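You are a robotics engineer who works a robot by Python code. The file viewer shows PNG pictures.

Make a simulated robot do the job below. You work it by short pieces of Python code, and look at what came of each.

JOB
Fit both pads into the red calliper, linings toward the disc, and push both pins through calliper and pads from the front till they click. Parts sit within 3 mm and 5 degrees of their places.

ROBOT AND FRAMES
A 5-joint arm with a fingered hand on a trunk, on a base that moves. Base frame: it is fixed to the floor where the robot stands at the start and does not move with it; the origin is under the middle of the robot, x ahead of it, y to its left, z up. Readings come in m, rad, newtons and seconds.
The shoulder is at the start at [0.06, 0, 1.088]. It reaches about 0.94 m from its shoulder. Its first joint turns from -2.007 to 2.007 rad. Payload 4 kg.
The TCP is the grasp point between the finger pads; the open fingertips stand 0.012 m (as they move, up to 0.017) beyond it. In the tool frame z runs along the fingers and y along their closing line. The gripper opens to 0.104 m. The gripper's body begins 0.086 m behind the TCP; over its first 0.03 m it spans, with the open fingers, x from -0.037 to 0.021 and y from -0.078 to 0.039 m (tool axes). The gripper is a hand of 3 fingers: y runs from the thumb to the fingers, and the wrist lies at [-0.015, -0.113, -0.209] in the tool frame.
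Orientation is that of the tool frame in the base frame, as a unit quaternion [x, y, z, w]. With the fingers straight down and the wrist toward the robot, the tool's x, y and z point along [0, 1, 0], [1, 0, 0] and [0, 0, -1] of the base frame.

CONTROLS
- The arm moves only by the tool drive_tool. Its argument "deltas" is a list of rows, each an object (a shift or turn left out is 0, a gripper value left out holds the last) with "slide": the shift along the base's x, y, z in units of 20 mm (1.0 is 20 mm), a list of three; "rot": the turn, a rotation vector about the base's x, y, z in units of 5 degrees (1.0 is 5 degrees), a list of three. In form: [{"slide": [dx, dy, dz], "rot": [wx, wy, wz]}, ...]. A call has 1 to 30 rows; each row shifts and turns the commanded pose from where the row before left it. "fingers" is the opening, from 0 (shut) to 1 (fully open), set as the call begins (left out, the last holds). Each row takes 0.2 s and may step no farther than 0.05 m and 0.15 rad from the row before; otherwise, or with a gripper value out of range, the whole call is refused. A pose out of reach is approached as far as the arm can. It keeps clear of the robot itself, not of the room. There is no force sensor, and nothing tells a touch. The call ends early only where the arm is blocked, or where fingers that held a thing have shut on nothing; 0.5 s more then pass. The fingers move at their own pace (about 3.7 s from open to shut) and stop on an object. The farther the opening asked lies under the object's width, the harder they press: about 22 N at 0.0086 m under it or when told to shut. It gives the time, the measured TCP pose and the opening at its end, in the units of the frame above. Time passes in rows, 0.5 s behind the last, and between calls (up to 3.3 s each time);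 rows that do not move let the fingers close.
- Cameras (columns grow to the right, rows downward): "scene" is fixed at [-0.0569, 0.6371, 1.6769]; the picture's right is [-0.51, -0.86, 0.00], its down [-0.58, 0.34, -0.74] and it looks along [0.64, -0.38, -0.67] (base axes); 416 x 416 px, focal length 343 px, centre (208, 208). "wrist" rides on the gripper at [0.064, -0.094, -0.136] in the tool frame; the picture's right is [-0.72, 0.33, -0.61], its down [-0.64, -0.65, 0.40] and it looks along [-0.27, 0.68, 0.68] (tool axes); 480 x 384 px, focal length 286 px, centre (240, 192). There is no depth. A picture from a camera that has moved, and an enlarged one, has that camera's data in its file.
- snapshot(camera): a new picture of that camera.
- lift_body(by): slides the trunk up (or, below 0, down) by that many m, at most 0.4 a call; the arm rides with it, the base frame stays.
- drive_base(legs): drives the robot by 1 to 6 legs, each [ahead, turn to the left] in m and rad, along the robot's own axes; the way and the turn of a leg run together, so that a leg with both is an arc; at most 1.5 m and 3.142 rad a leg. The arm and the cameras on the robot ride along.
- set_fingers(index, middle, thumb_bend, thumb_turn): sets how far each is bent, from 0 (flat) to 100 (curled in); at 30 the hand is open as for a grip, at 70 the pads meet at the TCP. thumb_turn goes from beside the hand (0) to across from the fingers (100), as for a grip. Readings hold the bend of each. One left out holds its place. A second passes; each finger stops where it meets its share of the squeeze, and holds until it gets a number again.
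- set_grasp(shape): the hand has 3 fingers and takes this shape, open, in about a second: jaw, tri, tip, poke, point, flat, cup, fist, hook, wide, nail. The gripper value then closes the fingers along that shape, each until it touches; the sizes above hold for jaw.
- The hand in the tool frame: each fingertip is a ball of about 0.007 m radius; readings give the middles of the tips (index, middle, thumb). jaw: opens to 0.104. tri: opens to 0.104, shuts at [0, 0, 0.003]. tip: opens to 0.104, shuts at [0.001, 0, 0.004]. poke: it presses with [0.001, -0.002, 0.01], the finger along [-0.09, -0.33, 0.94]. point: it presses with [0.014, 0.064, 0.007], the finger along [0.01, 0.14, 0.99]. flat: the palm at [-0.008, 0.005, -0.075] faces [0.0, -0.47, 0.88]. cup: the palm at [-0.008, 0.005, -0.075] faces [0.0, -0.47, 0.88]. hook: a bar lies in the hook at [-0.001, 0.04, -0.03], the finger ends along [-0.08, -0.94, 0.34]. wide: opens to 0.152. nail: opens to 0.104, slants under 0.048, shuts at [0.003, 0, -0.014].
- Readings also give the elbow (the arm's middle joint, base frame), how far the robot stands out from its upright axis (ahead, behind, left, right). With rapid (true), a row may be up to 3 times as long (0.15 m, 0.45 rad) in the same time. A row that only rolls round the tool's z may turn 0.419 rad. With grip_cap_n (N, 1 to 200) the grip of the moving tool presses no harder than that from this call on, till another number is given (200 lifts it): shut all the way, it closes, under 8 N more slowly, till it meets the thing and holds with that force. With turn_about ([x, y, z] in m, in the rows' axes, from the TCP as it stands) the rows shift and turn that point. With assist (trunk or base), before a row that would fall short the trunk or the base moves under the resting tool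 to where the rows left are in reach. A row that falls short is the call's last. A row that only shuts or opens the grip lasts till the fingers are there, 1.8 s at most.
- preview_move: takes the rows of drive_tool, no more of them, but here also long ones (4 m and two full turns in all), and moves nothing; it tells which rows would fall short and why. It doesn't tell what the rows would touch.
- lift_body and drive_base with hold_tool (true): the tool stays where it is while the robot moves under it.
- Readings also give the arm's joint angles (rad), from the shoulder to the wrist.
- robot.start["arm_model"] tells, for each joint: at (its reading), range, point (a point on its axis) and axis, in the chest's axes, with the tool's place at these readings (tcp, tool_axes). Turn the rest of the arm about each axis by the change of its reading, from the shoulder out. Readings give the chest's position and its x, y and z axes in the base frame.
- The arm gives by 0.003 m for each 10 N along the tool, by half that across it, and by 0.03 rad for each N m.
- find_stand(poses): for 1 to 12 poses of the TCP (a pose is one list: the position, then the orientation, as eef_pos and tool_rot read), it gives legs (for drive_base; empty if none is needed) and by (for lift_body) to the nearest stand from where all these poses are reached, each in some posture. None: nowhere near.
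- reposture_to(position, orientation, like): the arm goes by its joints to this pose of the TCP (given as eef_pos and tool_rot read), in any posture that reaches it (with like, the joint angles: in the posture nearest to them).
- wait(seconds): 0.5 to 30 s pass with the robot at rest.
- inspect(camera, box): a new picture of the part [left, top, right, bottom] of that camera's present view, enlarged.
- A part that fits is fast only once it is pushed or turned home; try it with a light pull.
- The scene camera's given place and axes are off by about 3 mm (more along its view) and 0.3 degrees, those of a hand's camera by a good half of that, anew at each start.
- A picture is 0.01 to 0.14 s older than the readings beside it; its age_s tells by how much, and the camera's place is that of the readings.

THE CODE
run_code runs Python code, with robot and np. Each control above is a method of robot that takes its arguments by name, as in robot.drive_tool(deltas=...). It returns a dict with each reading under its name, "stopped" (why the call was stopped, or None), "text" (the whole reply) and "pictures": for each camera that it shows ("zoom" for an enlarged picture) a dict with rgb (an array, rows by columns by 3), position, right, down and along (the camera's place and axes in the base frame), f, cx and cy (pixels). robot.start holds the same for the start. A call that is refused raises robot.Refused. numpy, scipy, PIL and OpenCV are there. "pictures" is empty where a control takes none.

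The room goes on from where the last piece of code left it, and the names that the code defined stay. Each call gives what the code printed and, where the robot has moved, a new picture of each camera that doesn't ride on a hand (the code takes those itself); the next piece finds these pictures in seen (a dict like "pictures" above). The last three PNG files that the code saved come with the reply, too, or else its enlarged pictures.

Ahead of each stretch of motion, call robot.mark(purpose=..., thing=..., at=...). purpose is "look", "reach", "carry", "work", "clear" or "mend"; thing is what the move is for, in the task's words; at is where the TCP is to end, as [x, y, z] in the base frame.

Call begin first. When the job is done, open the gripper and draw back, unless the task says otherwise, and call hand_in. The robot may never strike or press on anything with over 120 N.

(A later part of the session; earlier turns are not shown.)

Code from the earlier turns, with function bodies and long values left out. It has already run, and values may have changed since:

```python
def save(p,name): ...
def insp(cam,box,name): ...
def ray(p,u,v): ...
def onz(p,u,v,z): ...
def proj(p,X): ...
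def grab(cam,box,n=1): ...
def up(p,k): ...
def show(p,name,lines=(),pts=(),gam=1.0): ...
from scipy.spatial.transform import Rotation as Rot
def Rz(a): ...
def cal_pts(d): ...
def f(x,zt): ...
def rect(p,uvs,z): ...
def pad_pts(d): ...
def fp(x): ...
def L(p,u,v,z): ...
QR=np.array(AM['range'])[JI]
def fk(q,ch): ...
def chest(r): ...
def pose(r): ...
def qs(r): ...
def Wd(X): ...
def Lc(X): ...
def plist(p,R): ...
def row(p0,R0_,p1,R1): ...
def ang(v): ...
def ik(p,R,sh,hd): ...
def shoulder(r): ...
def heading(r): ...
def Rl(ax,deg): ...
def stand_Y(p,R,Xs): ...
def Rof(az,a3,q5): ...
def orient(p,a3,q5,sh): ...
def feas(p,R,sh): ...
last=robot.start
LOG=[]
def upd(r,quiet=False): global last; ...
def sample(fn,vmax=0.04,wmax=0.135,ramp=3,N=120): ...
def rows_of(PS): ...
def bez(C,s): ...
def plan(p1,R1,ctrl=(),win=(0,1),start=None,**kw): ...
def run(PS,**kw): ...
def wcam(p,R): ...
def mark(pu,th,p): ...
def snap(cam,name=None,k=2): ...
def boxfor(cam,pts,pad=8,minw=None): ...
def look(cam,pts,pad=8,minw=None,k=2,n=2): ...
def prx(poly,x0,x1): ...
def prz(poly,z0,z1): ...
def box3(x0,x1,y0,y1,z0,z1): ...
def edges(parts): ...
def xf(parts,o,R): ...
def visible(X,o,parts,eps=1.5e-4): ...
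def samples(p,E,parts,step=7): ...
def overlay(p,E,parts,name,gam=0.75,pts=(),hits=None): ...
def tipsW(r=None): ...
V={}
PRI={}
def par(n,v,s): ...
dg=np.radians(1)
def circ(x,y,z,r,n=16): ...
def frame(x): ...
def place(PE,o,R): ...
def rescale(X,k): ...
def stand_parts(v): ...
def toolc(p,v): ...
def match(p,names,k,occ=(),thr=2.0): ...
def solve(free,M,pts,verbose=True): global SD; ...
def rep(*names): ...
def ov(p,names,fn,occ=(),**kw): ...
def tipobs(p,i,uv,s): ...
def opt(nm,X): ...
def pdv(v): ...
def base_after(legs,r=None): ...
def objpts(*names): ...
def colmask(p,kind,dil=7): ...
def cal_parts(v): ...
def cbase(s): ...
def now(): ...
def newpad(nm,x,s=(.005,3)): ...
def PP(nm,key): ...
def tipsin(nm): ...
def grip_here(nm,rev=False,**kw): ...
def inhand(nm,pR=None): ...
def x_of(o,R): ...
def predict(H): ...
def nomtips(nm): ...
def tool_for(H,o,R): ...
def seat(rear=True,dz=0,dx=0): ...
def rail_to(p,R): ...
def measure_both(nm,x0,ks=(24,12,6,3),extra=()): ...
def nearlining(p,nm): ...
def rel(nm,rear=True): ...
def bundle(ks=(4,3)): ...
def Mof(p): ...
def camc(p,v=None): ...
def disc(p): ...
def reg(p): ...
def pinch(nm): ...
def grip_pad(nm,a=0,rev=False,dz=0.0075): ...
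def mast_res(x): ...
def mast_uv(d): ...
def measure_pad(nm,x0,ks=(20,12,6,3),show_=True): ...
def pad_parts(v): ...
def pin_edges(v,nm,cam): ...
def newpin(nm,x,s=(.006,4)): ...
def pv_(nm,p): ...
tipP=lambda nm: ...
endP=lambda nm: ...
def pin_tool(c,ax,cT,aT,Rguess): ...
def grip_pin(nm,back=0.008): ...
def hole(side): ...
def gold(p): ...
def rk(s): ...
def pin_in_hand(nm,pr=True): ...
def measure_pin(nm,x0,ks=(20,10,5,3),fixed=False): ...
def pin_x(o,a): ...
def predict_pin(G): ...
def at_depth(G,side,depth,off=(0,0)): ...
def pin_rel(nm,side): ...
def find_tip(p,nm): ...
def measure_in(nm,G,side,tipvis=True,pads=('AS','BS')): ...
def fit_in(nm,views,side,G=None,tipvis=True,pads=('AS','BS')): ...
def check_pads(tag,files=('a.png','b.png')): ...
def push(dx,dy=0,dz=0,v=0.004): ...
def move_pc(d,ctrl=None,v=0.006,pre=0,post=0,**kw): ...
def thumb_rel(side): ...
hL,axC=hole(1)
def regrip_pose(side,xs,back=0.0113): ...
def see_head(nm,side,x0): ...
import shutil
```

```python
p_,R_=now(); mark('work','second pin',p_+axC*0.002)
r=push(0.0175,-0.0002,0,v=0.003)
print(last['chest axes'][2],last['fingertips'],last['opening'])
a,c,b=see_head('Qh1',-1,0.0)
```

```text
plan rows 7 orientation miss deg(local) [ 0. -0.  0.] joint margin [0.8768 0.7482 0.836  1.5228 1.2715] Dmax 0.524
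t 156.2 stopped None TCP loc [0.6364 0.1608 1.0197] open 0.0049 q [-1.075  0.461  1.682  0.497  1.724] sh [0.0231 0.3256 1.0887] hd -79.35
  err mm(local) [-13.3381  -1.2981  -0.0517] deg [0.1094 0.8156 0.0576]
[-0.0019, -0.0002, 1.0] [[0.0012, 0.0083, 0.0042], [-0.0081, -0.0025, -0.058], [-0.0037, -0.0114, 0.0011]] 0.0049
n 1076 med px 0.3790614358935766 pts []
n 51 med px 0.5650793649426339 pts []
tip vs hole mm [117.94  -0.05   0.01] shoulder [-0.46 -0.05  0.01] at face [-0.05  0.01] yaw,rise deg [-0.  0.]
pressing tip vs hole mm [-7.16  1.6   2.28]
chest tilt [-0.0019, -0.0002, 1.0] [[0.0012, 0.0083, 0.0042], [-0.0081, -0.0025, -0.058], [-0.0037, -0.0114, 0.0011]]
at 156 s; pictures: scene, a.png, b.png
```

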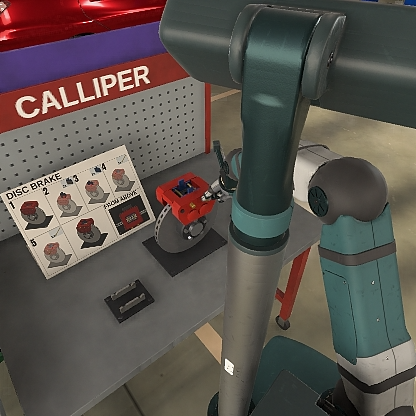

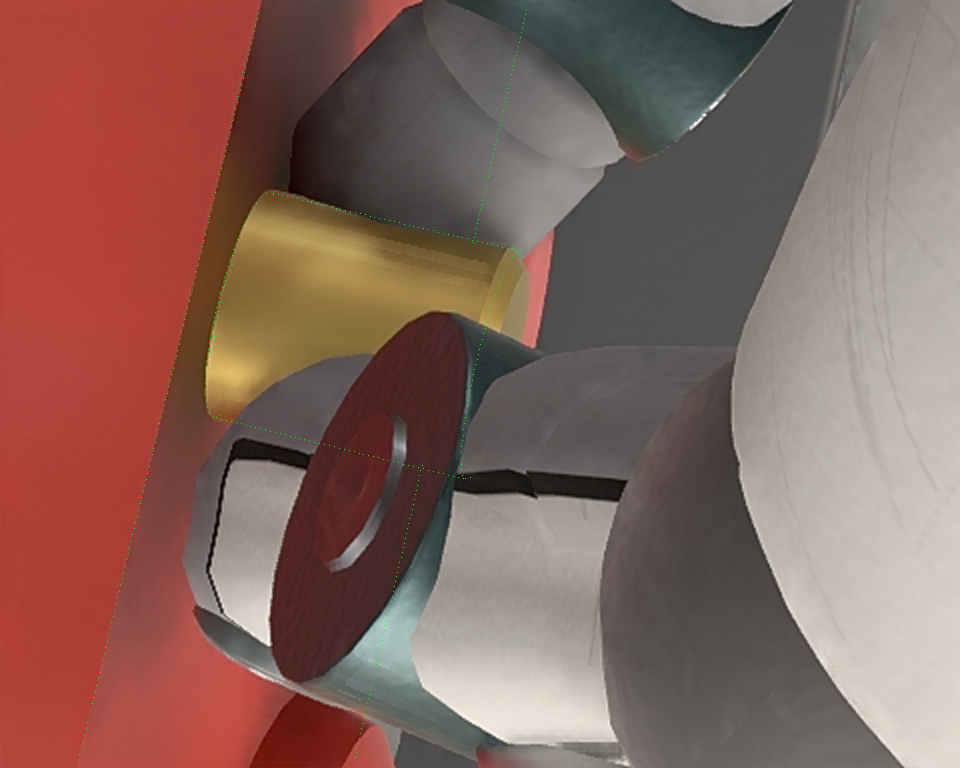

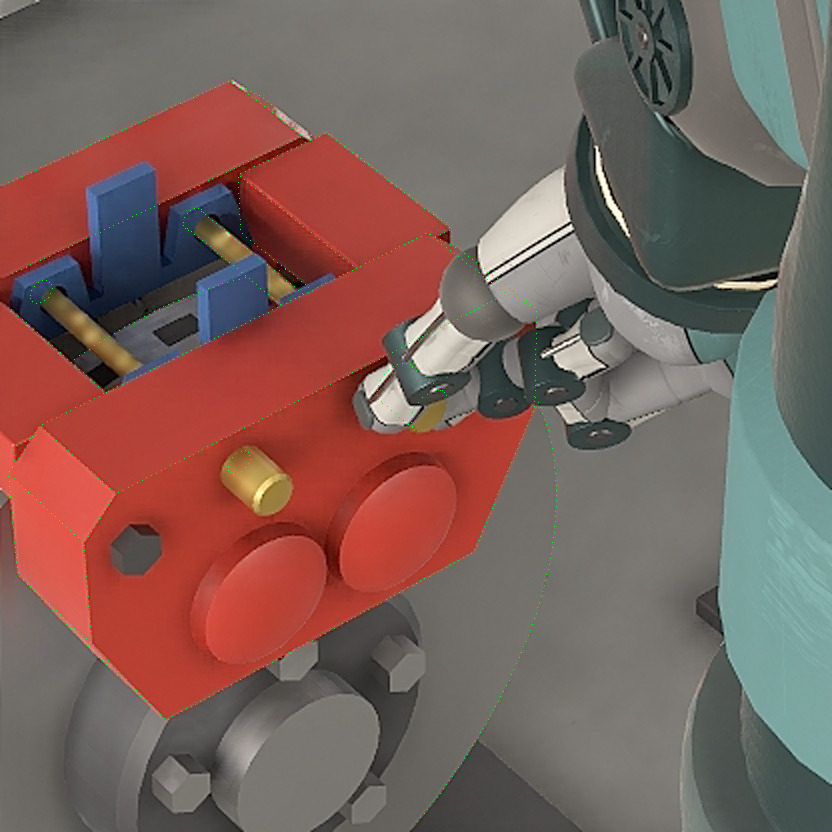

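```python
p_,R_=now(); print('aT now',R_.T@axC)
FD=np.array([-0.09,-0.33,0.94]); FD/=np.linalg.norm(FD); PP=np.array([0.001,-0.002,0.01])
a0=R_.T@axC
for w in (0,0.3,0.5,0.7,1.0):
    a=a0*(1-w)+FD*w; a/=np.linalg.norm(a)
    for side in (-1,1):
        h_,ax=hole(side); pt,Rt=pin_tool(h_-0.014*ax,ax,PP,a,R_)
        print(w,side,np.round(a,2),'q',np.round(ik(pt,Rt,shoulder(last),heading(last))[0],3),'turn deg',round(np.degrees(Rot.from_matrix(Rt@R_.T).magnitude()),1),'wrist',np.round(Lc(pt+Rt@[-0.015,-0.113,-0.209]),3),'cam',np.round(Lc(pt+Rt@[0.064,-0.094,-0.136]),3))
print(QR)
```

```text
aT now [ 0.7751 -0.069   0.628 ]
0 -1 [ 0.78 -0.07  0.63] q [-1.062  0.426  1.723  0.485  1.712] turn deg 0.4 wrist [0.49  0.169 1.219] cam [0.596 0.152 1.198]
0 1 [ 0.78 -0.07  0.63] q [-1.139  0.398  1.767  0.483  1.8  ] turn deg 2.1 wrist [0.49  0.209 1.219] cam [0.595 0.192 1.198]
0.3 -1 [ 0.57 -0.16  0.8 ] q [-1.076  0.386  1.853  0.296  2.016] turn deg 17.6 wrist [0.465 0.184 1.198] cam [0.566 0.143 1.189]
0.3 1 [ 0.57 -0.16  0.8 ] q [-1.155  0.359  1.891  0.3    2.113] turn deg 19.0 wrist [0.465 0.222 1.199] cam [0.566 0.182 1.187]
0.5 -1 [ 0.39 -0.23  0.89] q [-1.091  0.373  1.909  0.213  2.279] turn deg 31.9 wrist [0.455 0.195 1.187] cam [0.547 0.136 1.179]
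0.5 1 [ 0.39 -0.23  0.89] q [-1.172  0.348  1.943  0.22   2.38 ] turn deg 33.6 wrist [0.455 0.232 1.189] cam [0.547 0.174 1.177]
0.7 -1 [ 0.19 -0.28  0.94] q [-1.11   0.369  1.928  0.193  2.564] turn deg 47.0 wrist [0.454 0.204 1.184] cam [0.532 0.13  1.169]
0.7 1 [ 0.19 -0.28  0.94] q [-1.193  0.345  1.958  0.202  2.667] turn deg 48.9 wrist [0.454 0.242 1.186] cam [0.532 0.168 1.166]
1.0 -1 [-0.09 -0.33  0.94] q [-1.138  0.374  1.894  0.268  2.95 ] turn deg 67.2 wrist [0.464 0.214 1.192] cam [0.52  0.126 1.159]
1.0 1 [-0.09 -0.33  0.94] q [-1.221  0.351  1.921  0.276  3.049] turn deg 69.0 wrist [0.464 0.252 1.194] cam [0.52  0.166 1.156]
[[-1.9548  1.9548]
 [-0.3142  2.7053]
 [ 0.0349  2.5656]
 [-2.0071  2.0071]
 [-3.002   3.002 ]]
at 156 s; pictures: none, as the robot has not moved
```

```python
p_,R_=now(); mark('clear','second pin',p_-axC*0.03)
r=push(-0.007,0,0,v=0.004)
print(last['chest axes'][2],last['fingertips'],last['opening'])
aP=a0*0.75+FD*0.25; aP/=np.linalg.norm(aP)
BC=PP-0.007*FD
h_,ax=hole(-1); pt,Rt=pin_tool(h_-0.040*ax,ax,BC,aP,now()[1])
p_,R_=now()
PS=plan(pt,Rt,ctrl=[p_-axC*0.022],win=(0.4,1),start=now(),vmax=0.012,wmax=0.1,ramp=2)
r=run([PS[0]]*3+PS,fingers=0.245)
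print(last['chest axes'][2],last['fingertips'],last['opening'])
a,c,b=see_head('Qh2',-1,0.0)
```

```text
plan rows 3 orientation miss deg(local) [ 0. -0.  0.] joint margin [0.8834 0.7565 0.8552 1.5125 1.2785] Dmax 0.519
t 157.1 stopped None TCP loc [0.635  0.1621 1.0197] open 0.0049 q [-1.075  0.45   1.702  0.478  1.723] sh [0.0236 0.3249 1.0874] hd -79.23
  err mm(local) [5.3474 1.107  0.0304] deg [-0.0125 -0.4737 -0.0244]
[-0.0002, -0.0002, 1.0] [[0.0012, 0.0083, 0.0042], [-0.0081, -0.0025, -0.058], [-0.0009, -0.0119, 0.0026]] 0.0049
plan rows 5 orientation miss deg(local) [ 0. -0.  0.] joint margin [0.8837 0.6515 0.6471 1.5279 1.0483] Dmax 0.514
t 159.6 stopped None TCP loc [0.6041 0.1647 1.0182] open 0.0235 q [-1.072  0.339  1.925  0.279  1.953] sh [0.0241 0.3251 1.0874] hd -79.35
  err mm(local) [ 1.681   0.2484 -1.6938] deg [-0.0367 -0.2648  0.1321]
[0.0001, 0.0, 1.0] [[-0.0001, 0.0196, 0.004], [-0.0087, -0.004, -0.0471], [-0.0004, -0.0213, 0.003]] 0.0235
n 1238 med px 0.4317061142911795 pts []
n 45 med px 0.6112901500220945 pts []
tip vs hole mm [118.32   0.51   0.  ] shoulder [-0.09  0.66  0.01] at face [0.66 0.01] yaw,rise deg [-0.07 -0.  ]
pressing tip vs hole mm [-38.58   4.36   2.25]
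chest tilt [0.0001, 0.0, 1.0] [[-0.0001, 0.0196, 0.004], [-0.0087, -0.004, -0.0471], [-0.0004, -0.0213, 0.003]]
at 160 s; pictures: scene, a.png, b.png
```

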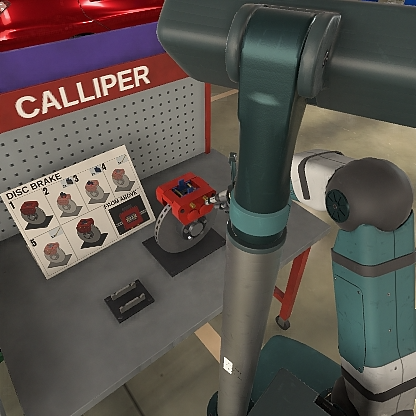

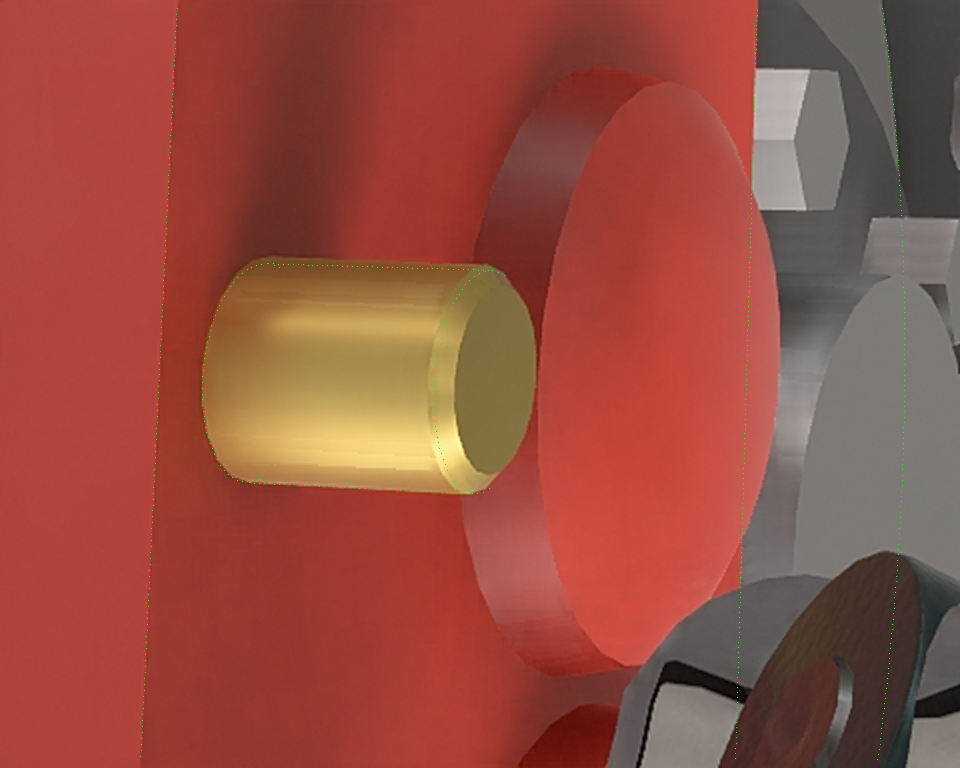

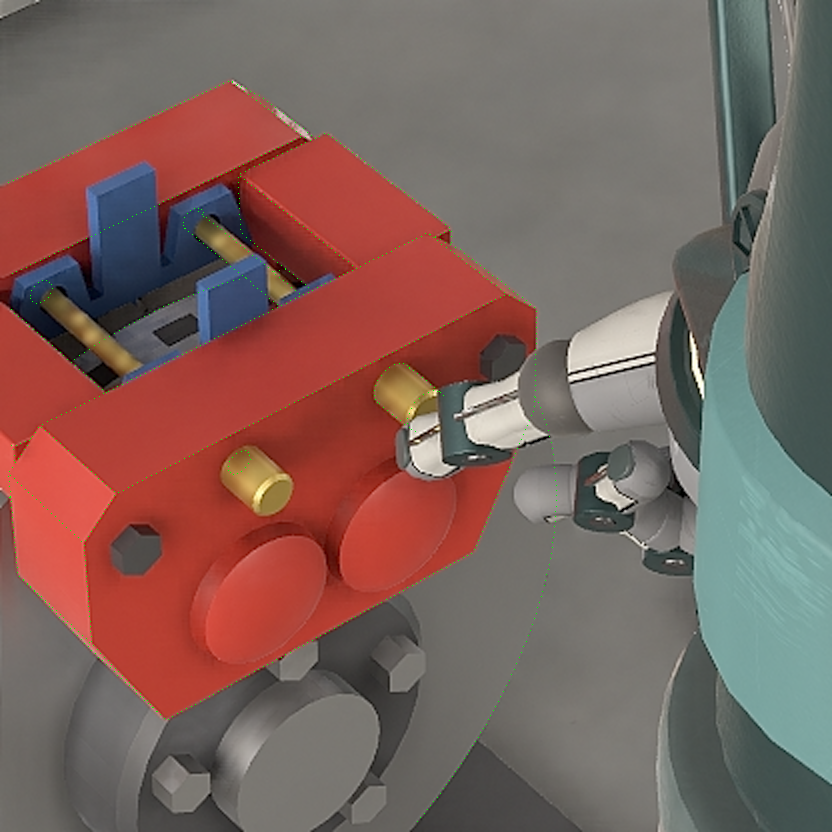

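```python
h_,ax=hole(-1); mark('reach','second pin',h_-0.024*ax)
r=upd(robot.set_grasp(shape='poke'))
print(last['fingertips'],last['bend'],last['opening'])
a,c,b=see_head('Qh3',-1,0.0)
p_,R_=now(); tip=p_+R_@np.array(last['fingertips'][0])
print('index vs hole',frame(V['C'])[1].T@(tip-h_)*1000)
w=look('wrist',np.array([h_,hole(1)[0],tip,tip-0.03*ax]),25); show(w,'c.png')
```

```text
t 161.2 stopped None TCP loc [0.604  0.1643 1.0181] open 0.0 q [-1.07   0.34   1.922  0.283  1.951] sh [0.0241 0.3251 1.0874] hd -79.35
[[0.0018, 0.005, 0.0045], [-0.0093, -0.0036, -0.044], [0.0105, 0.0, -0.0367]] [69.0, 91.0, 100.0, 93.0] 0.0
n 1264 med px 0.4457043319672553 pts []
n 45 med px 0.295678425191659 pts []
tip vs hole mm [118.32   0.58   0.01] shoulder [-0.09  0.65  0.01] at face [0.65 0.01] yaw,rise deg [-0.03 -0.  ]
pressing tip vs hole mm [-38.87   3.94   2.37]
chest tilt [0.0002, 0.0001, 1.0] [[0.0018, 0.005, 0.0045], [-0.0093, -0.0036, -0.044], [0.0105, 0.0, -0.0367]]
index vs hole [-37.9983  -3.6898  -4.4582]
at 161 s; pictures: scene, a.png, b.png, c.png
```

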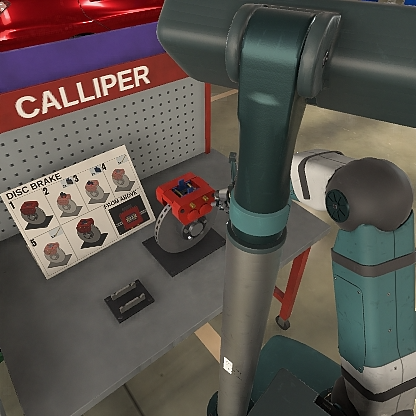

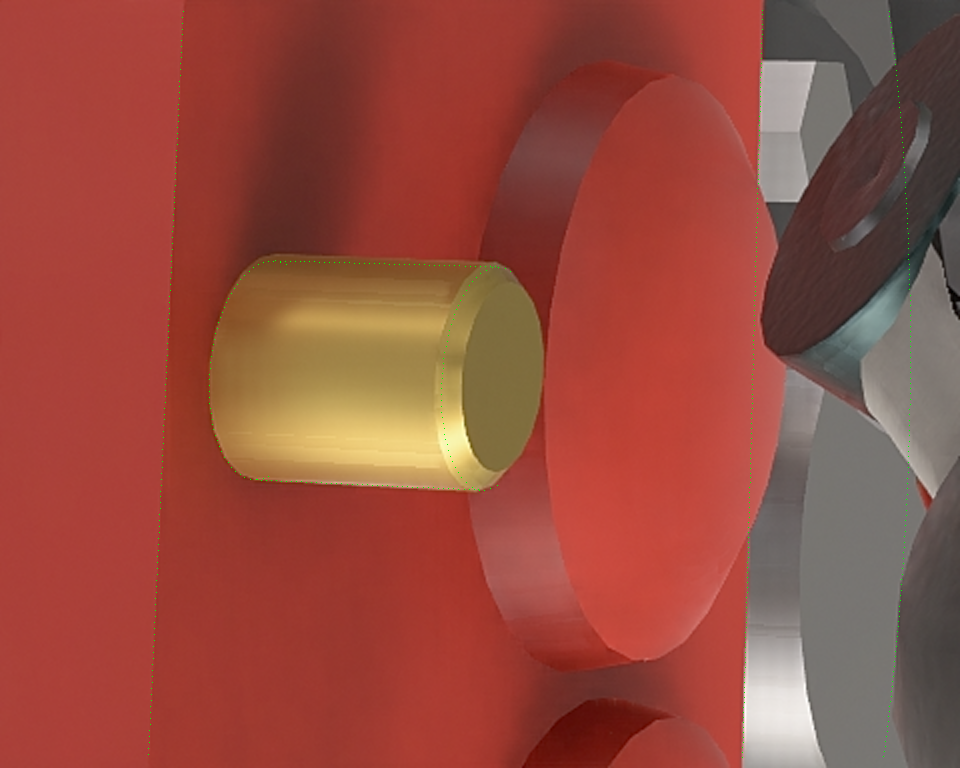

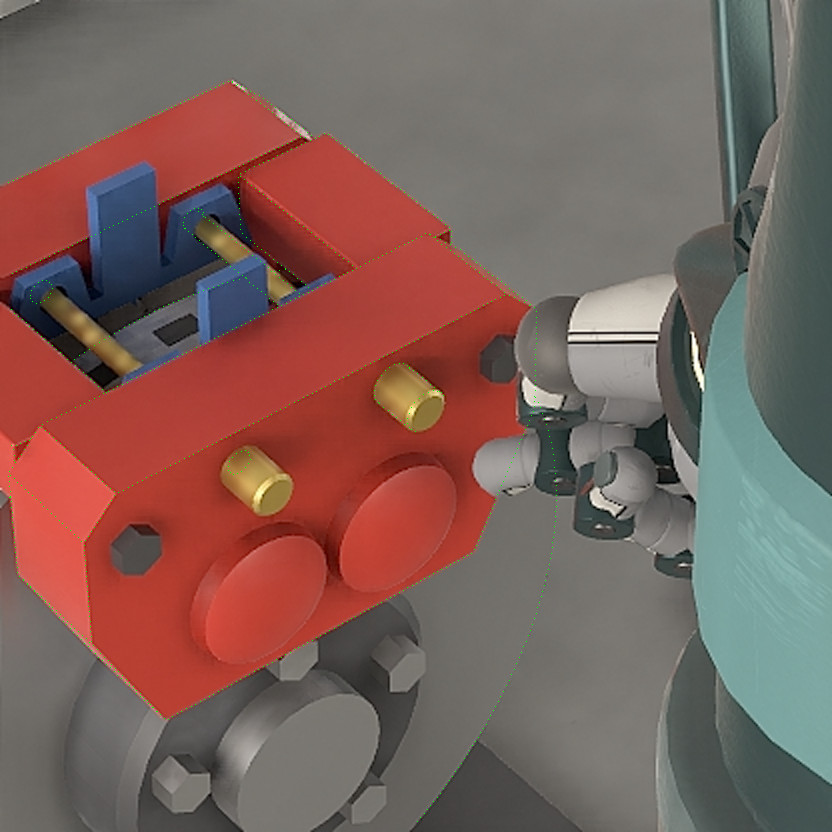

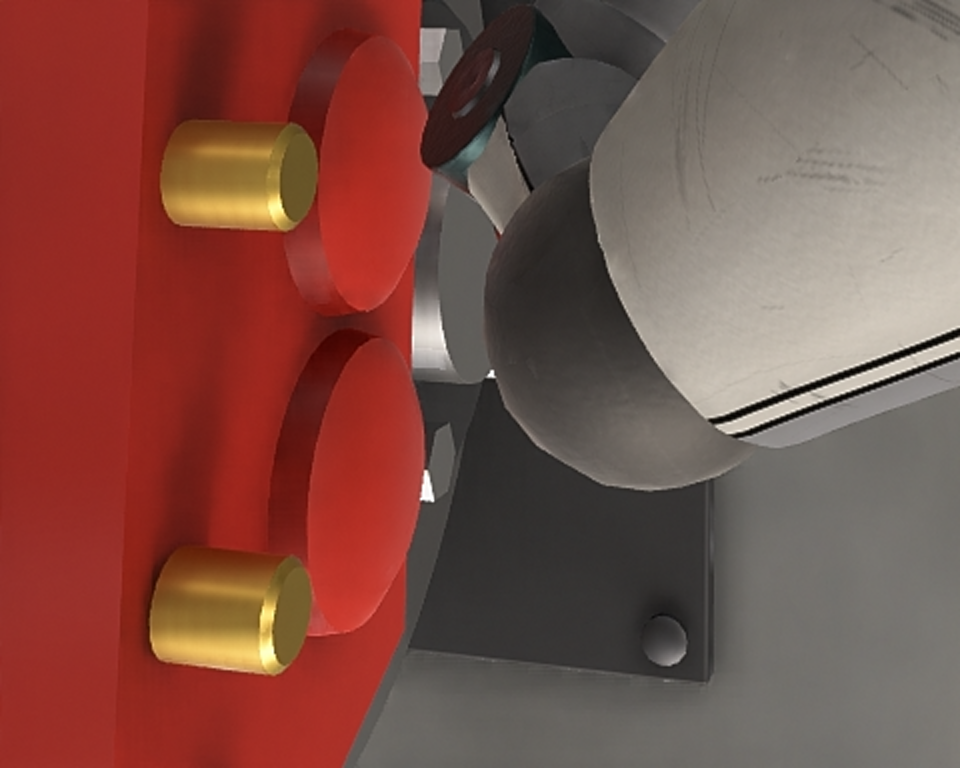

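```python
import cv2
from PIL import Image
def tip_view(side,fn='c.png'):
    h_,ax=hole(side); p_,R_=now(); tip=p_+R_@np.array(last['fingertips'][0])
    e=frame(V['C'])[1].T@(tip-h_); print('index vs hole',np.round(e*1000,2))
    b=look('scene',np.array([h_,tip,tip-0.012*ax]),9); cm=camc(b); im=np.ascontiguousarray(b['rgb']).copy()
    uv=proj(cm,tip); rad=cm['f']*0.007/((tip-cm['position'])@cm['along'])
    cv2.circle(im,tuple(int(round(x)) for x in uv),int(round(rad)),(0,255,0),1)
    for s in np.arange(0,0.05,0.002):
        u=proj(cm,h_-s*ax); cv2.circle(im,tuple(int(round(x)) for x in u),1,(0,255,255),-1)
    Image.fromarray(im).save(fn); return e
e=tip_view(-1)
# calibration: where the reading tips were while they gripped the head
for k in (-5,-4,-3):
    L=LOG[k]; idn=len(LOG)+k+1; n=V.get('n%d'%idn,np.zeros(6)); p,R=pose(L); p=p+n[:3]; R=Rot.from_rotvec(n[3:]).as_matrix()@R
    print(L['time'],np.round(n[:3]*1000,2),[np.round(frame(V['C'])[1].T@(p+R@np.array(L['fingertips'][j])-hole(-1)[0])*1000,1) for j in (0,2)])
print(np.round(V.get('n%d'%len(LOG))[:3]*1000,2))
```

```text
index vs hole [-38.    -3.69  -4.46]
Traceback (most recent call last):
  File "code99", line 12, in <module>
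    e=tip_view(-1)
  File "code99", line 11, in tip_view
    Image.fromarray(im).save(fn); return e
    ~~~~~~~~~~~~~~~^^^^
TypeError: Cannot handle this data type: (1, 1, 3), <f4
at 161 s; pictures: 649_zoom.png, 650_zoom.png
```

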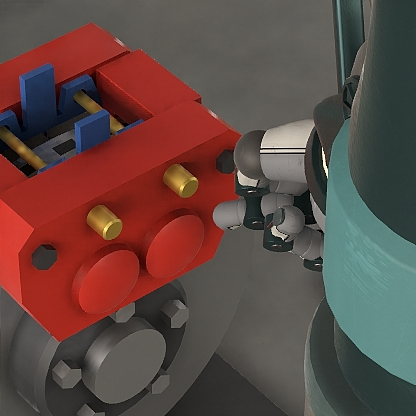

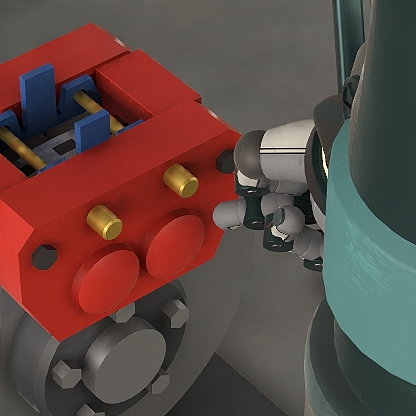

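```python
def tip_view(side,fn='c.png'):
    h_,ax=hole(side); p_,R_=now(); tip=p_+R_@np.array(last['fingertips'][0])
    e=frame(V['C'])[1].T@(tip-h_); print('index vs hole',np.round(e*1000,2))
    b=look('scene',np.array([h_,tip,tip-0.012*ax]),9); cm=camc(b); S=5
    im=cv2.resize(np.clip(b['rgb'],0,255).astype(np.uint8),None,fx=S,fy=S,interpolation=cv2.INTER_CUBIC)
    uv=proj(cm,tip)*S; rad=S*cm['f']*0.007/((tip-cm['position'])@cm['along'])
    cv2.circle(im,tuple(int(round(x)) for x in uv),int(round(rad)),(0,255,0),1)
    for s in np.arange(0,0.05,0.002):
        u=proj(cm,h_-s*ax)*S; cv2.circle(im,tuple(int(round(x)) for x in u),2,(0,255,255),-1)
    u=(proj(cm,h_-0.02*ax)*S).astype(int)
    Image.fromarray(im[max(0,u[1]-450):u[1]+350,max(0,u[0]-400):u[0]+500]).save(fn); return e
e=tip_view(-1)
for k in (-5,-4,-3):
    L=LOG[k]; idn=len(LOG)+k+1; n=V.get('n%d'%idn,np.zeros(6)); p,R=pose(L); p=p+n[:3]; R=Rot.from_rotvec(n[3:]).as_matrix()@R
    print(L['time'],np.round(n[:3]*1000,2),[np.round(frame(V['C'])[1].T@(p+R@np.array(L['fingertips'][j])-hole(-1)[0])*1000,1) for j in (0,2)])
print(np.round(V.get('n%d'%len(LOG))[:3]*1000,2))
```

```text
index vs hole [-38.    -3.69  -4.46]
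154.4 [ 0.97 -0.25  1.06] [array([-10.7,  -7.7,  -5.9]), array([-11.1,   8.1,   6.8])]
156.2 [ 0.19  0.26 -0.04] [array([-6.4, -8.9, -6.1]), array([-10.8,   7.7,   5.2])]
157.1 [0. 0. 0.] [array([-8. , -7.8, -6. ]), array([-9.4,  8.7,  5.8])]
[ 0.16 -0.34  0.93]
at 161 s; pictures: c.png
```

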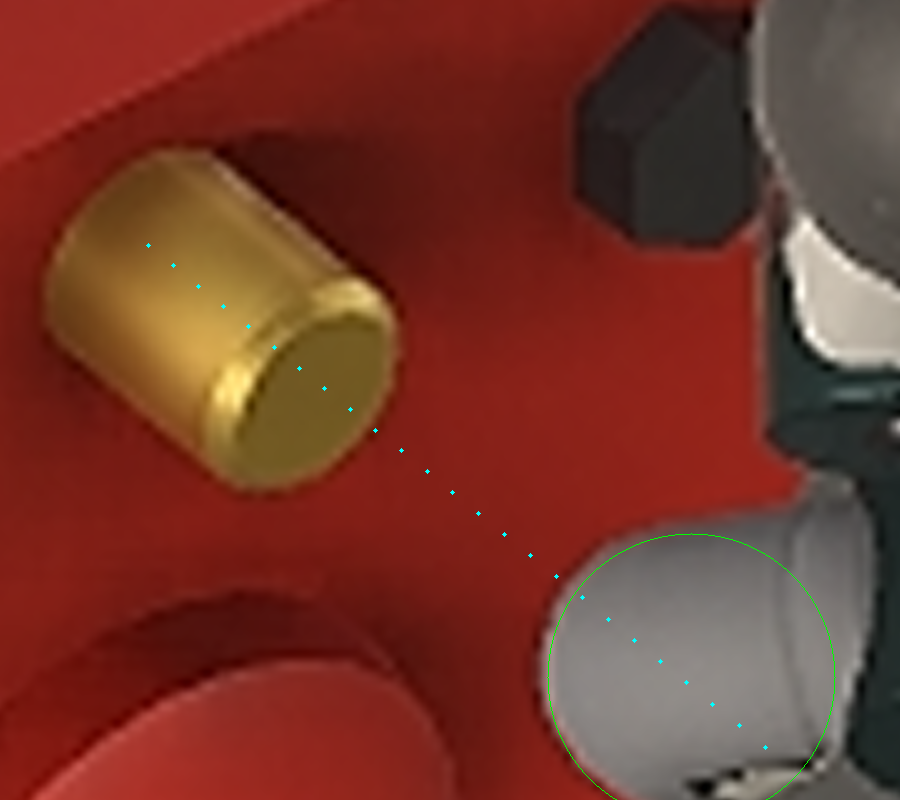

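```python
BC=np.array(last['fingertips'][0])
def poke_pose(side,x,dy=0,dz=0):
    h_,ax=hole(side); RC=frame(V['C'])[1]; return pin_tool(h_+RC@[x,dy,dz],ax,BC,aP,now()[1])
def tip_rel(side):
    p_,R_=now(); e=frame(V['C'])[1].T@(p_+R_@np.array(last['fingertips'][0])-hole(side)[0]); print('index vs hole',np.round(e*1000,2),'tilt',last['chest axes'][2],last['fingertips'][0]); return e
pt,Rt=poke_pose(-1,-0.023,0,0); mark('reach','second pin',pt)
r=run(plan(pt,Rt,ctrl=[pt-axC*0.009],start=now(),vmax=0.008,wmax=0.05,ramp=2))
a,c,b=see_head('Qh4',-1,0.0)
e=tip_view(-1)
```

```text
plan rows 4 orientation miss deg(local) [ 0. -0.  0.] joint margin [0.872  0.6559 0.649  1.6823 1.032 ] Dmax 0.476
t 162.5 stopped None TCP loc [0.6199 0.1682 1.0236] open 0.0 q [-1.086  0.37   1.859  0.325  1.967] sh [0.0241 0.3251 1.0874] hd -79.35
  err mm(local) [0.7023 0.5404 0.0622] deg [-0.077   0.0791  0.2052]
n 1219 med px 0.4282534941156723 pts []
n 52 med px 0.363715558195582 pts []
tip vs hole mm [118.35   0.61   0.01] shoulder [-0.05  0.67  0.01] at face [0.67 0.01] yaw,rise deg [-0.03 -0.  ]
pressing tip vs hole mm [-22.85   7.99   6.96]
chest tilt [0.0002, 0.0001, 1.0] [[0.0034, 0.0002, 0.0027], [-0.008, -0.0045, -0.0465], [0.0061, -0.0041, -0.0406]]
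index vs hole [-21.7    2.36   5.05]
at 163 s; pictures: scene, a.png, b.png, c.png
```

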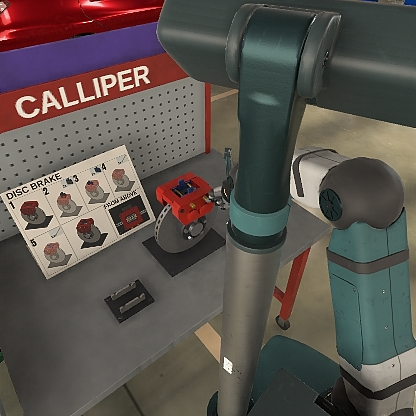

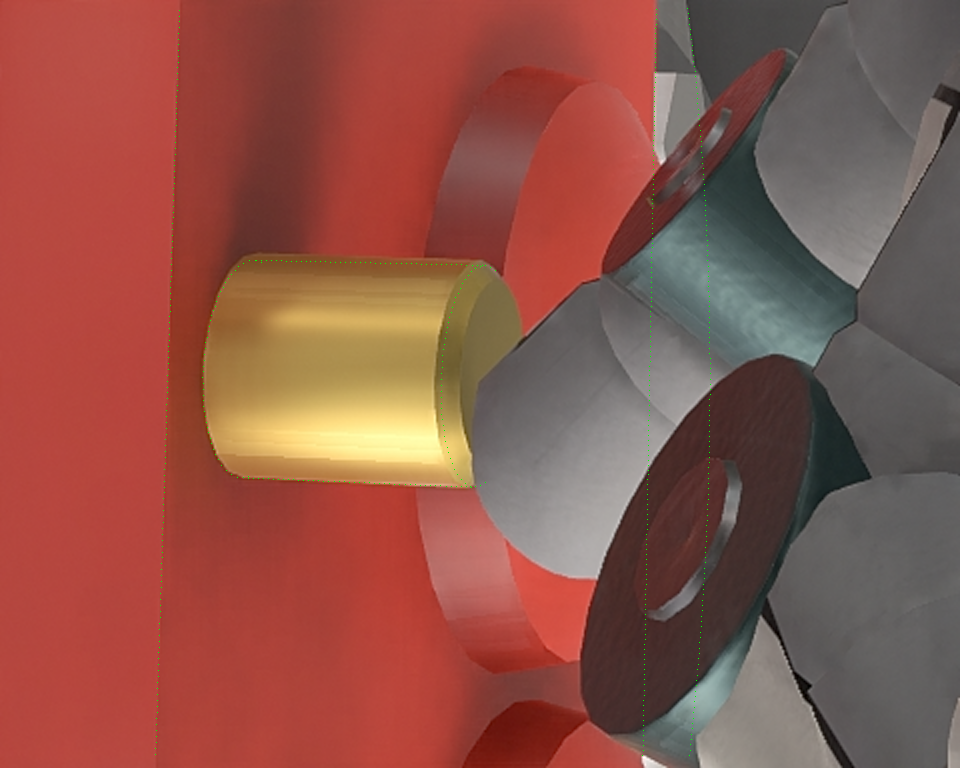

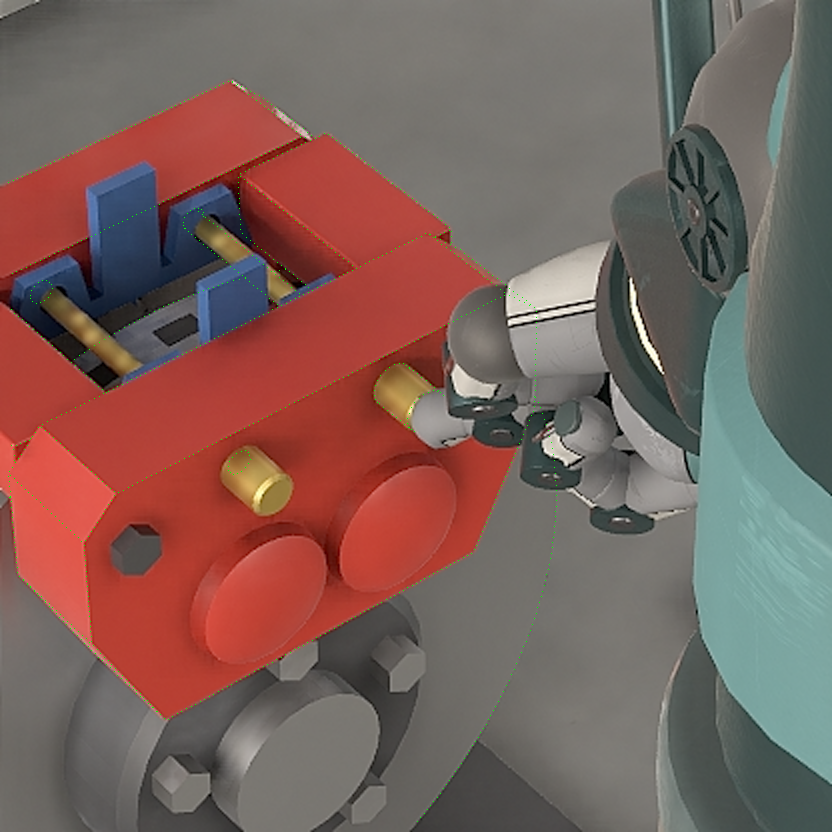

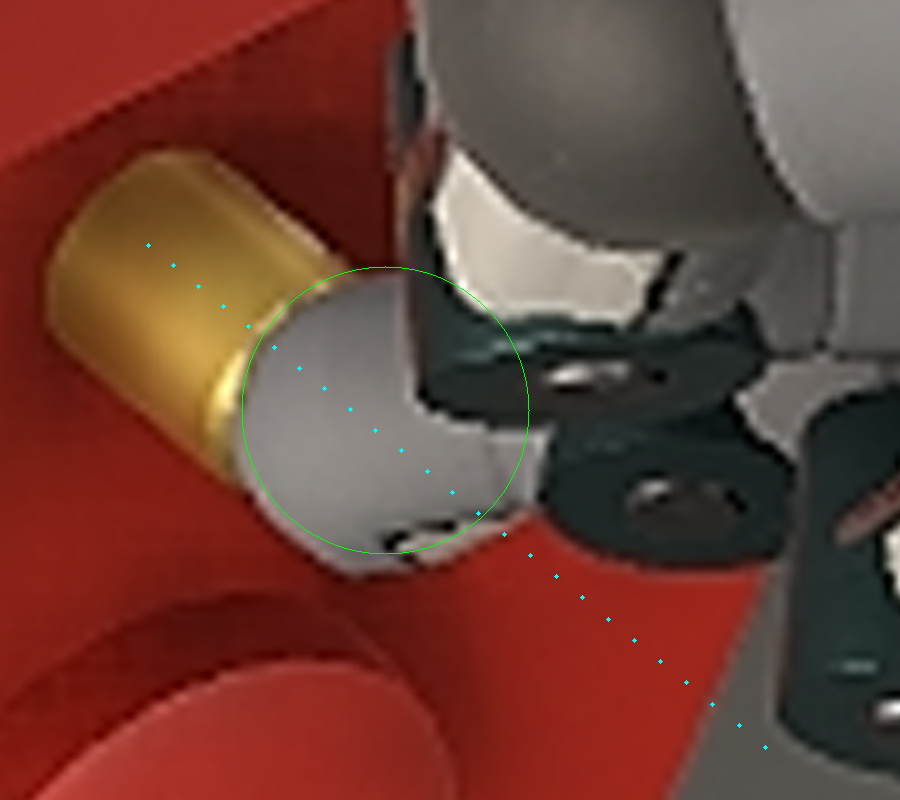

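```python
BC=np.array(last['fingertips'][0])
p1,R1=poke_pose(-1,-0.022,-0.0005,0.0); p2,R2=poke_pose(-1,-0.012,-0.0005,0.0)
mark('work','second pin',poke_pose(-1,-0.021)[0])
PS=plan(p1,R1,start=now(),vmax=0.004,wmax=0.03,ramp=1)+plan(p2,R2,start=(p1,R1),vmax=0.003,wmax=0.03,ramp=2)[1:]
r=run(PS)
a,c,b=see_head('Qh5',-1,0.0)
e=tip_view(-1)
```

```text
plan rows 2 orientation miss deg(local) [-0.  0. -0.] joint margin [0.871  0.6856 0.7077 1.6791 1.0342] Dmax 0.477
plan rows 5 orientation miss deg(local) [ 0.  0. -0.] joint margin [0.8705 0.6942 0.7077 1.6796 1.0302] Dmax 0.485
t 164.2 stopped None TCP loc [0.6224 0.1657 1.0197] open 0.0 q [-1.084  0.391  1.843  0.325  1.977] sh [0.0229 0.3248 1.0875] hd -79.35
  err mm(local) [-7.443   0.4301  1.1705] deg [ 0.4345  0.1399 -0.44  ]
n 1199 med px 0.41893030875293896 pts []
n 50 med px 0.31204608254995103 pts []
tip vs hole mm [118.17   0.2    0.01] shoulder [-0.23  0.16  0.01] at face [0.16 0.01] yaw,rise deg [ 0.02 -0.  ]
pressing tip vs hole mm [-21.07   4.38   2.65]
chest tilt [-0.0021, -0.0002, 1.0] [[0.0018, 0.0008, 0.0035], [-0.008, -0.0045, -0.0465], [0.0057, -0.0025, -0.0413]]
index vs hole [-20.43  -0.43  -0.95]
at 164 s; pictures: scene, a.png, b.png, c.png
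```

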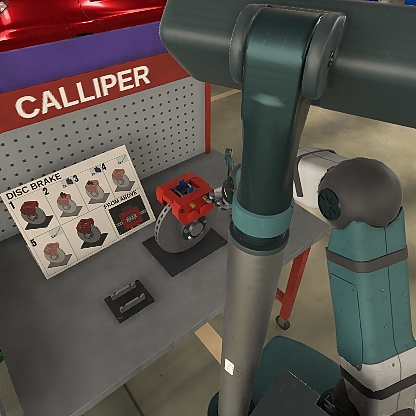

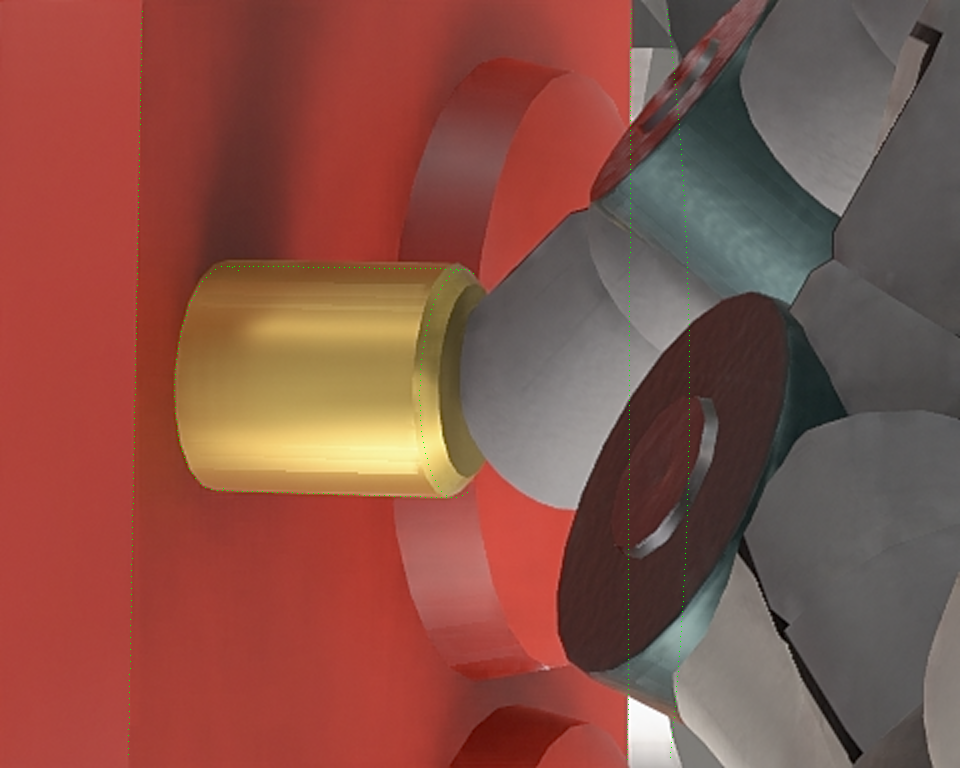

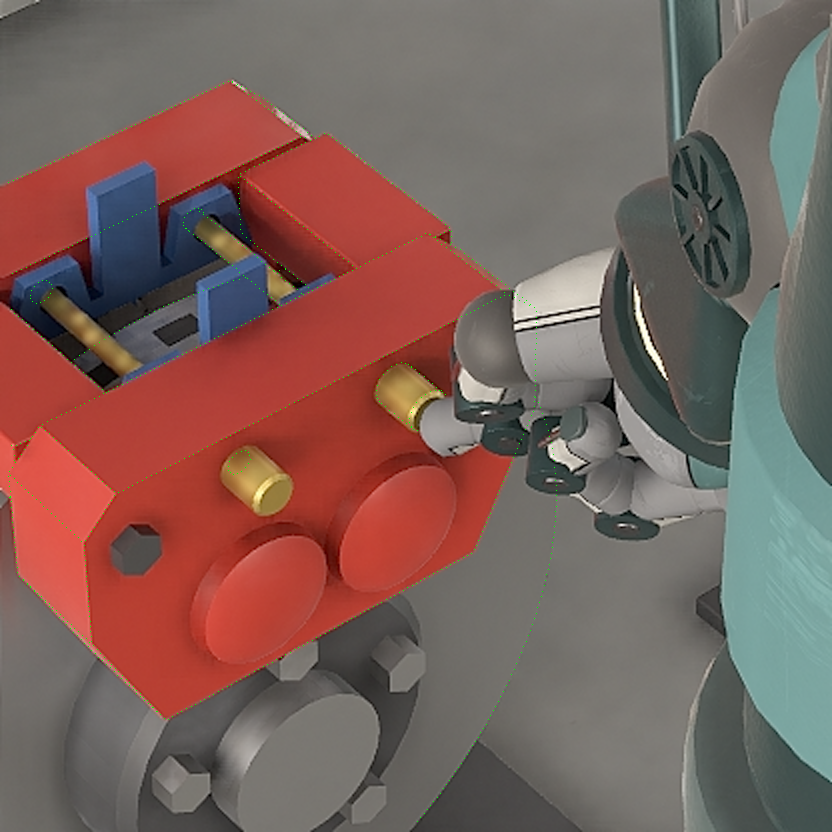

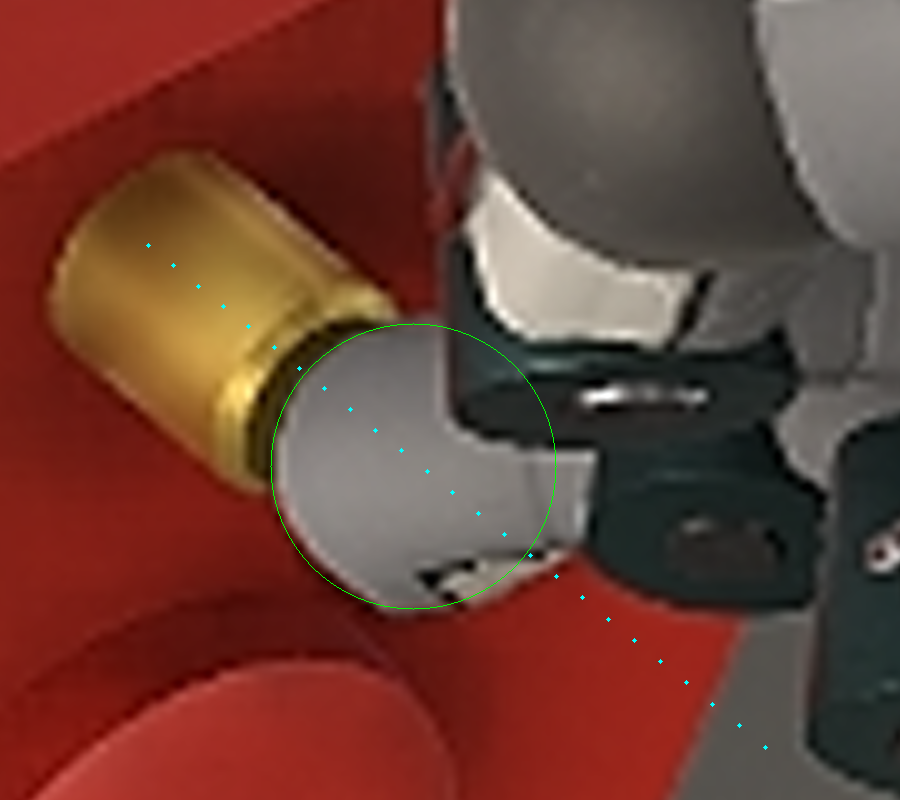

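```python
r=push(0.0045,0,0,v=0.002)
a,c,b=see_head('Qh6',-1,0.0)
e=tip_view(-1)
```

```text
plan rows 4 orientation miss deg(local) [-0.  0. -0.] joint margin [0.8718 0.7019 0.7234 1.6757 1.0214] Dmax 0.484
t 165.4 stopped None TCP loc [0.6207 0.1653 1.017 ] open 0.0 q [-1.084  0.398  1.834  0.332  1.979] sh [0.0221 0.3251 1.0886] hd -79.35
  err mm(local) [-5.7369  0.7981 -2.2388] deg [ 0.1034  0.2564 -0.1297]
n 1199 med px 0.40699181333160905 pts []
n 48 med px 0.24842936507218438 pts []
tip vs hole mm [118.18   0.22   0.  ] shoulder [-0.22  0.17  0.  ] at face [0.17 0.  ] yaw,rise deg [ 0.03 -0.  ]
pressing tip vs hole mm [-20.45   4.49   1.82]
chest tilt [-0.003, -0.0004, 1.0] [[0.0021, -0.001, 0.0026], [-0.008, -0.0045, -0.0465], [0.0059, -0.0043, -0.041]]
index vs hole [-20.06   0.49   0.07]
at 165 s; pictures: scene, a.png, b.png, c.png
```

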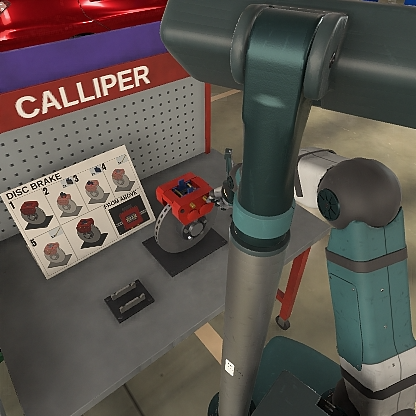

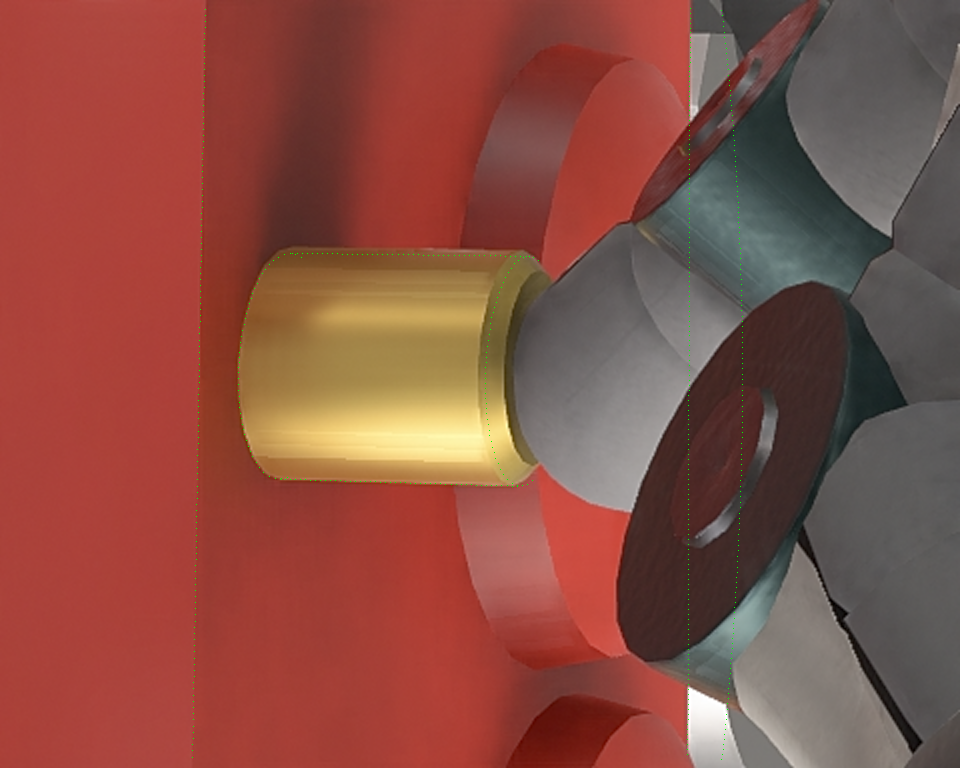

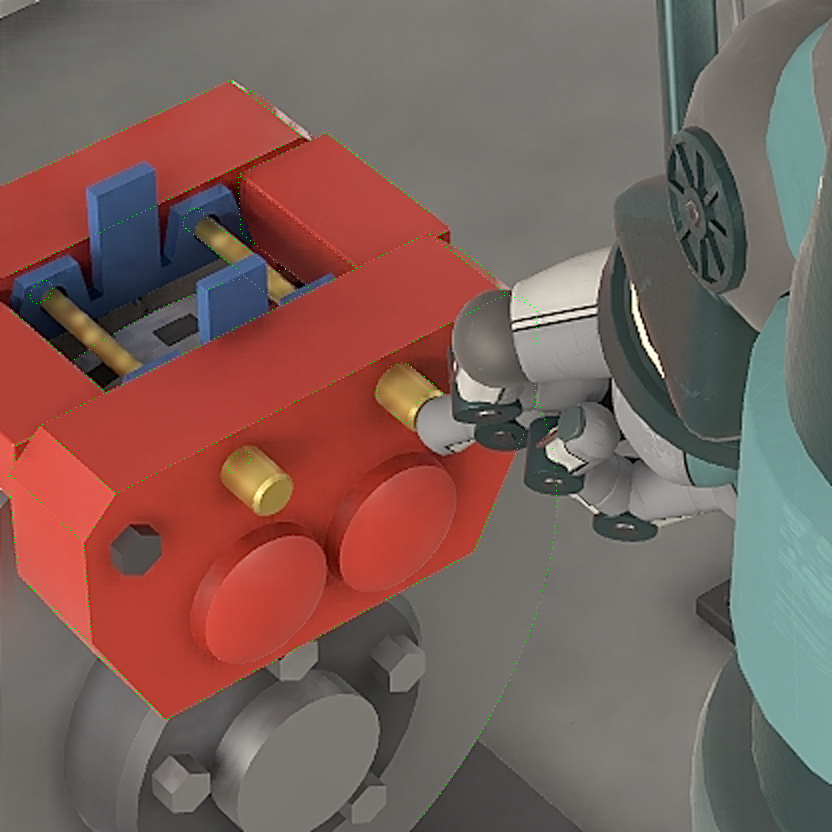

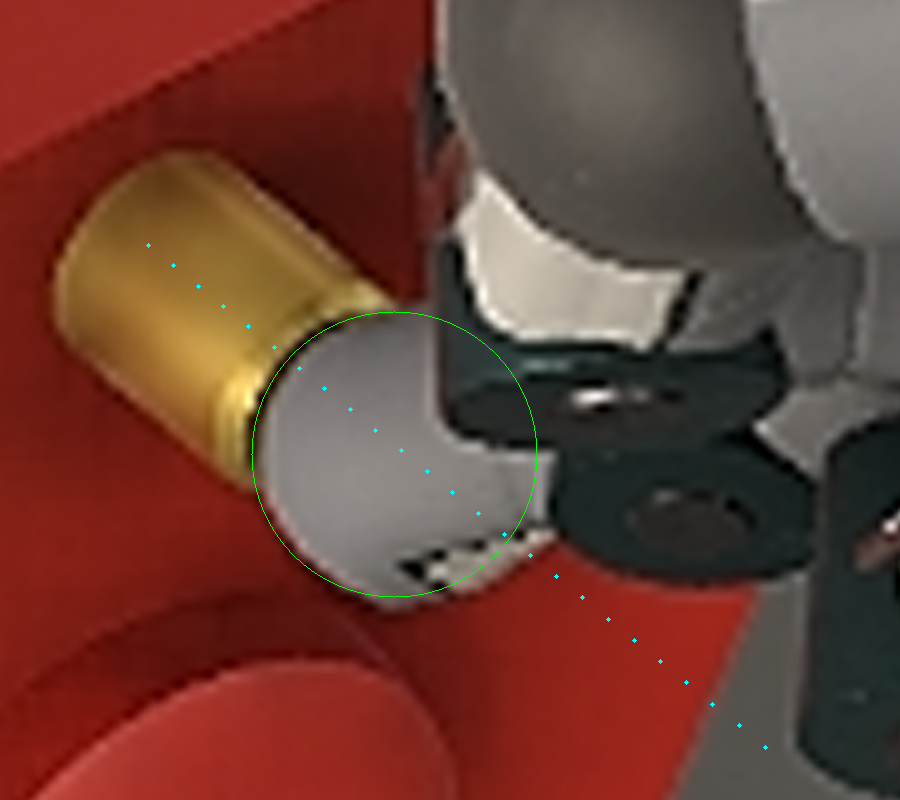

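```python
pc,Rc=poke_pose(-1,-0.0075,-0.0005,0.0)   # where the arm is commanded now
pa,Ra=poke_pose(-1,-0.023,-0.0005,0.0)
pb,Rb=poke_pose(1,-0.0245,-0.0005,0.0)
mark('reach','first pin',pb)
sh=shoulder(last); _,x0,_=feas(pc,Rc,sh); _,x1,_=feas(pb,Rb,sh)
def fn(s):
    if s<0.2: p=pc+(pa-pc)*s/0.2; u=0
    else: u=(s-0.2)/0.8; p=bez([pa,pa-axC*0.014,pb-axC*0.014,pb],u)
    return p,orient(p,*(x0+(x1-x0)*u),sh)
PS=sample(fn,vmax=0.012,wmax=0.06,ramp=3); print(len(PS))
r=run(PS)
a,c,b=see_head('Ph1',1,-0.001)
e=tip_view(1)
```

```text
10
t 167.5 stopped None TCP loc [0.6172 0.2131 1.019 ] open 0.0 q [-1.159  0.342  1.918  0.298  2.059] sh [0.0246 0.3252 1.0877] hd -79.35
  err mm(local) [-0.0321 -0.0262  0.4018] deg [-0.0982 -0.4208 -0.0423]
n 1137 med px 0.4257438780717346 pts []
n 54 med px 0.14304207828899657 pts []
tip vs hole mm [117.33   0.21   0.01] shoulder [-1.08  0.19  0.  ] at face [0.19 0.  ] yaw,rise deg [0.01 0.  ]
pressing tip vs hole mm [-26.4    3.94   2.77]
chest tilt [0.0002, 0.0001, 1.0] [[0.0028, 0.0, 0.0027], [-0.008, -0.0045, -0.0465], [0.0059, -0.003, -0.041]]
index vs hole [-25.59  -1.08   0.44]
at 168 s; pictures: scene, a.png, b.png, c.png
```

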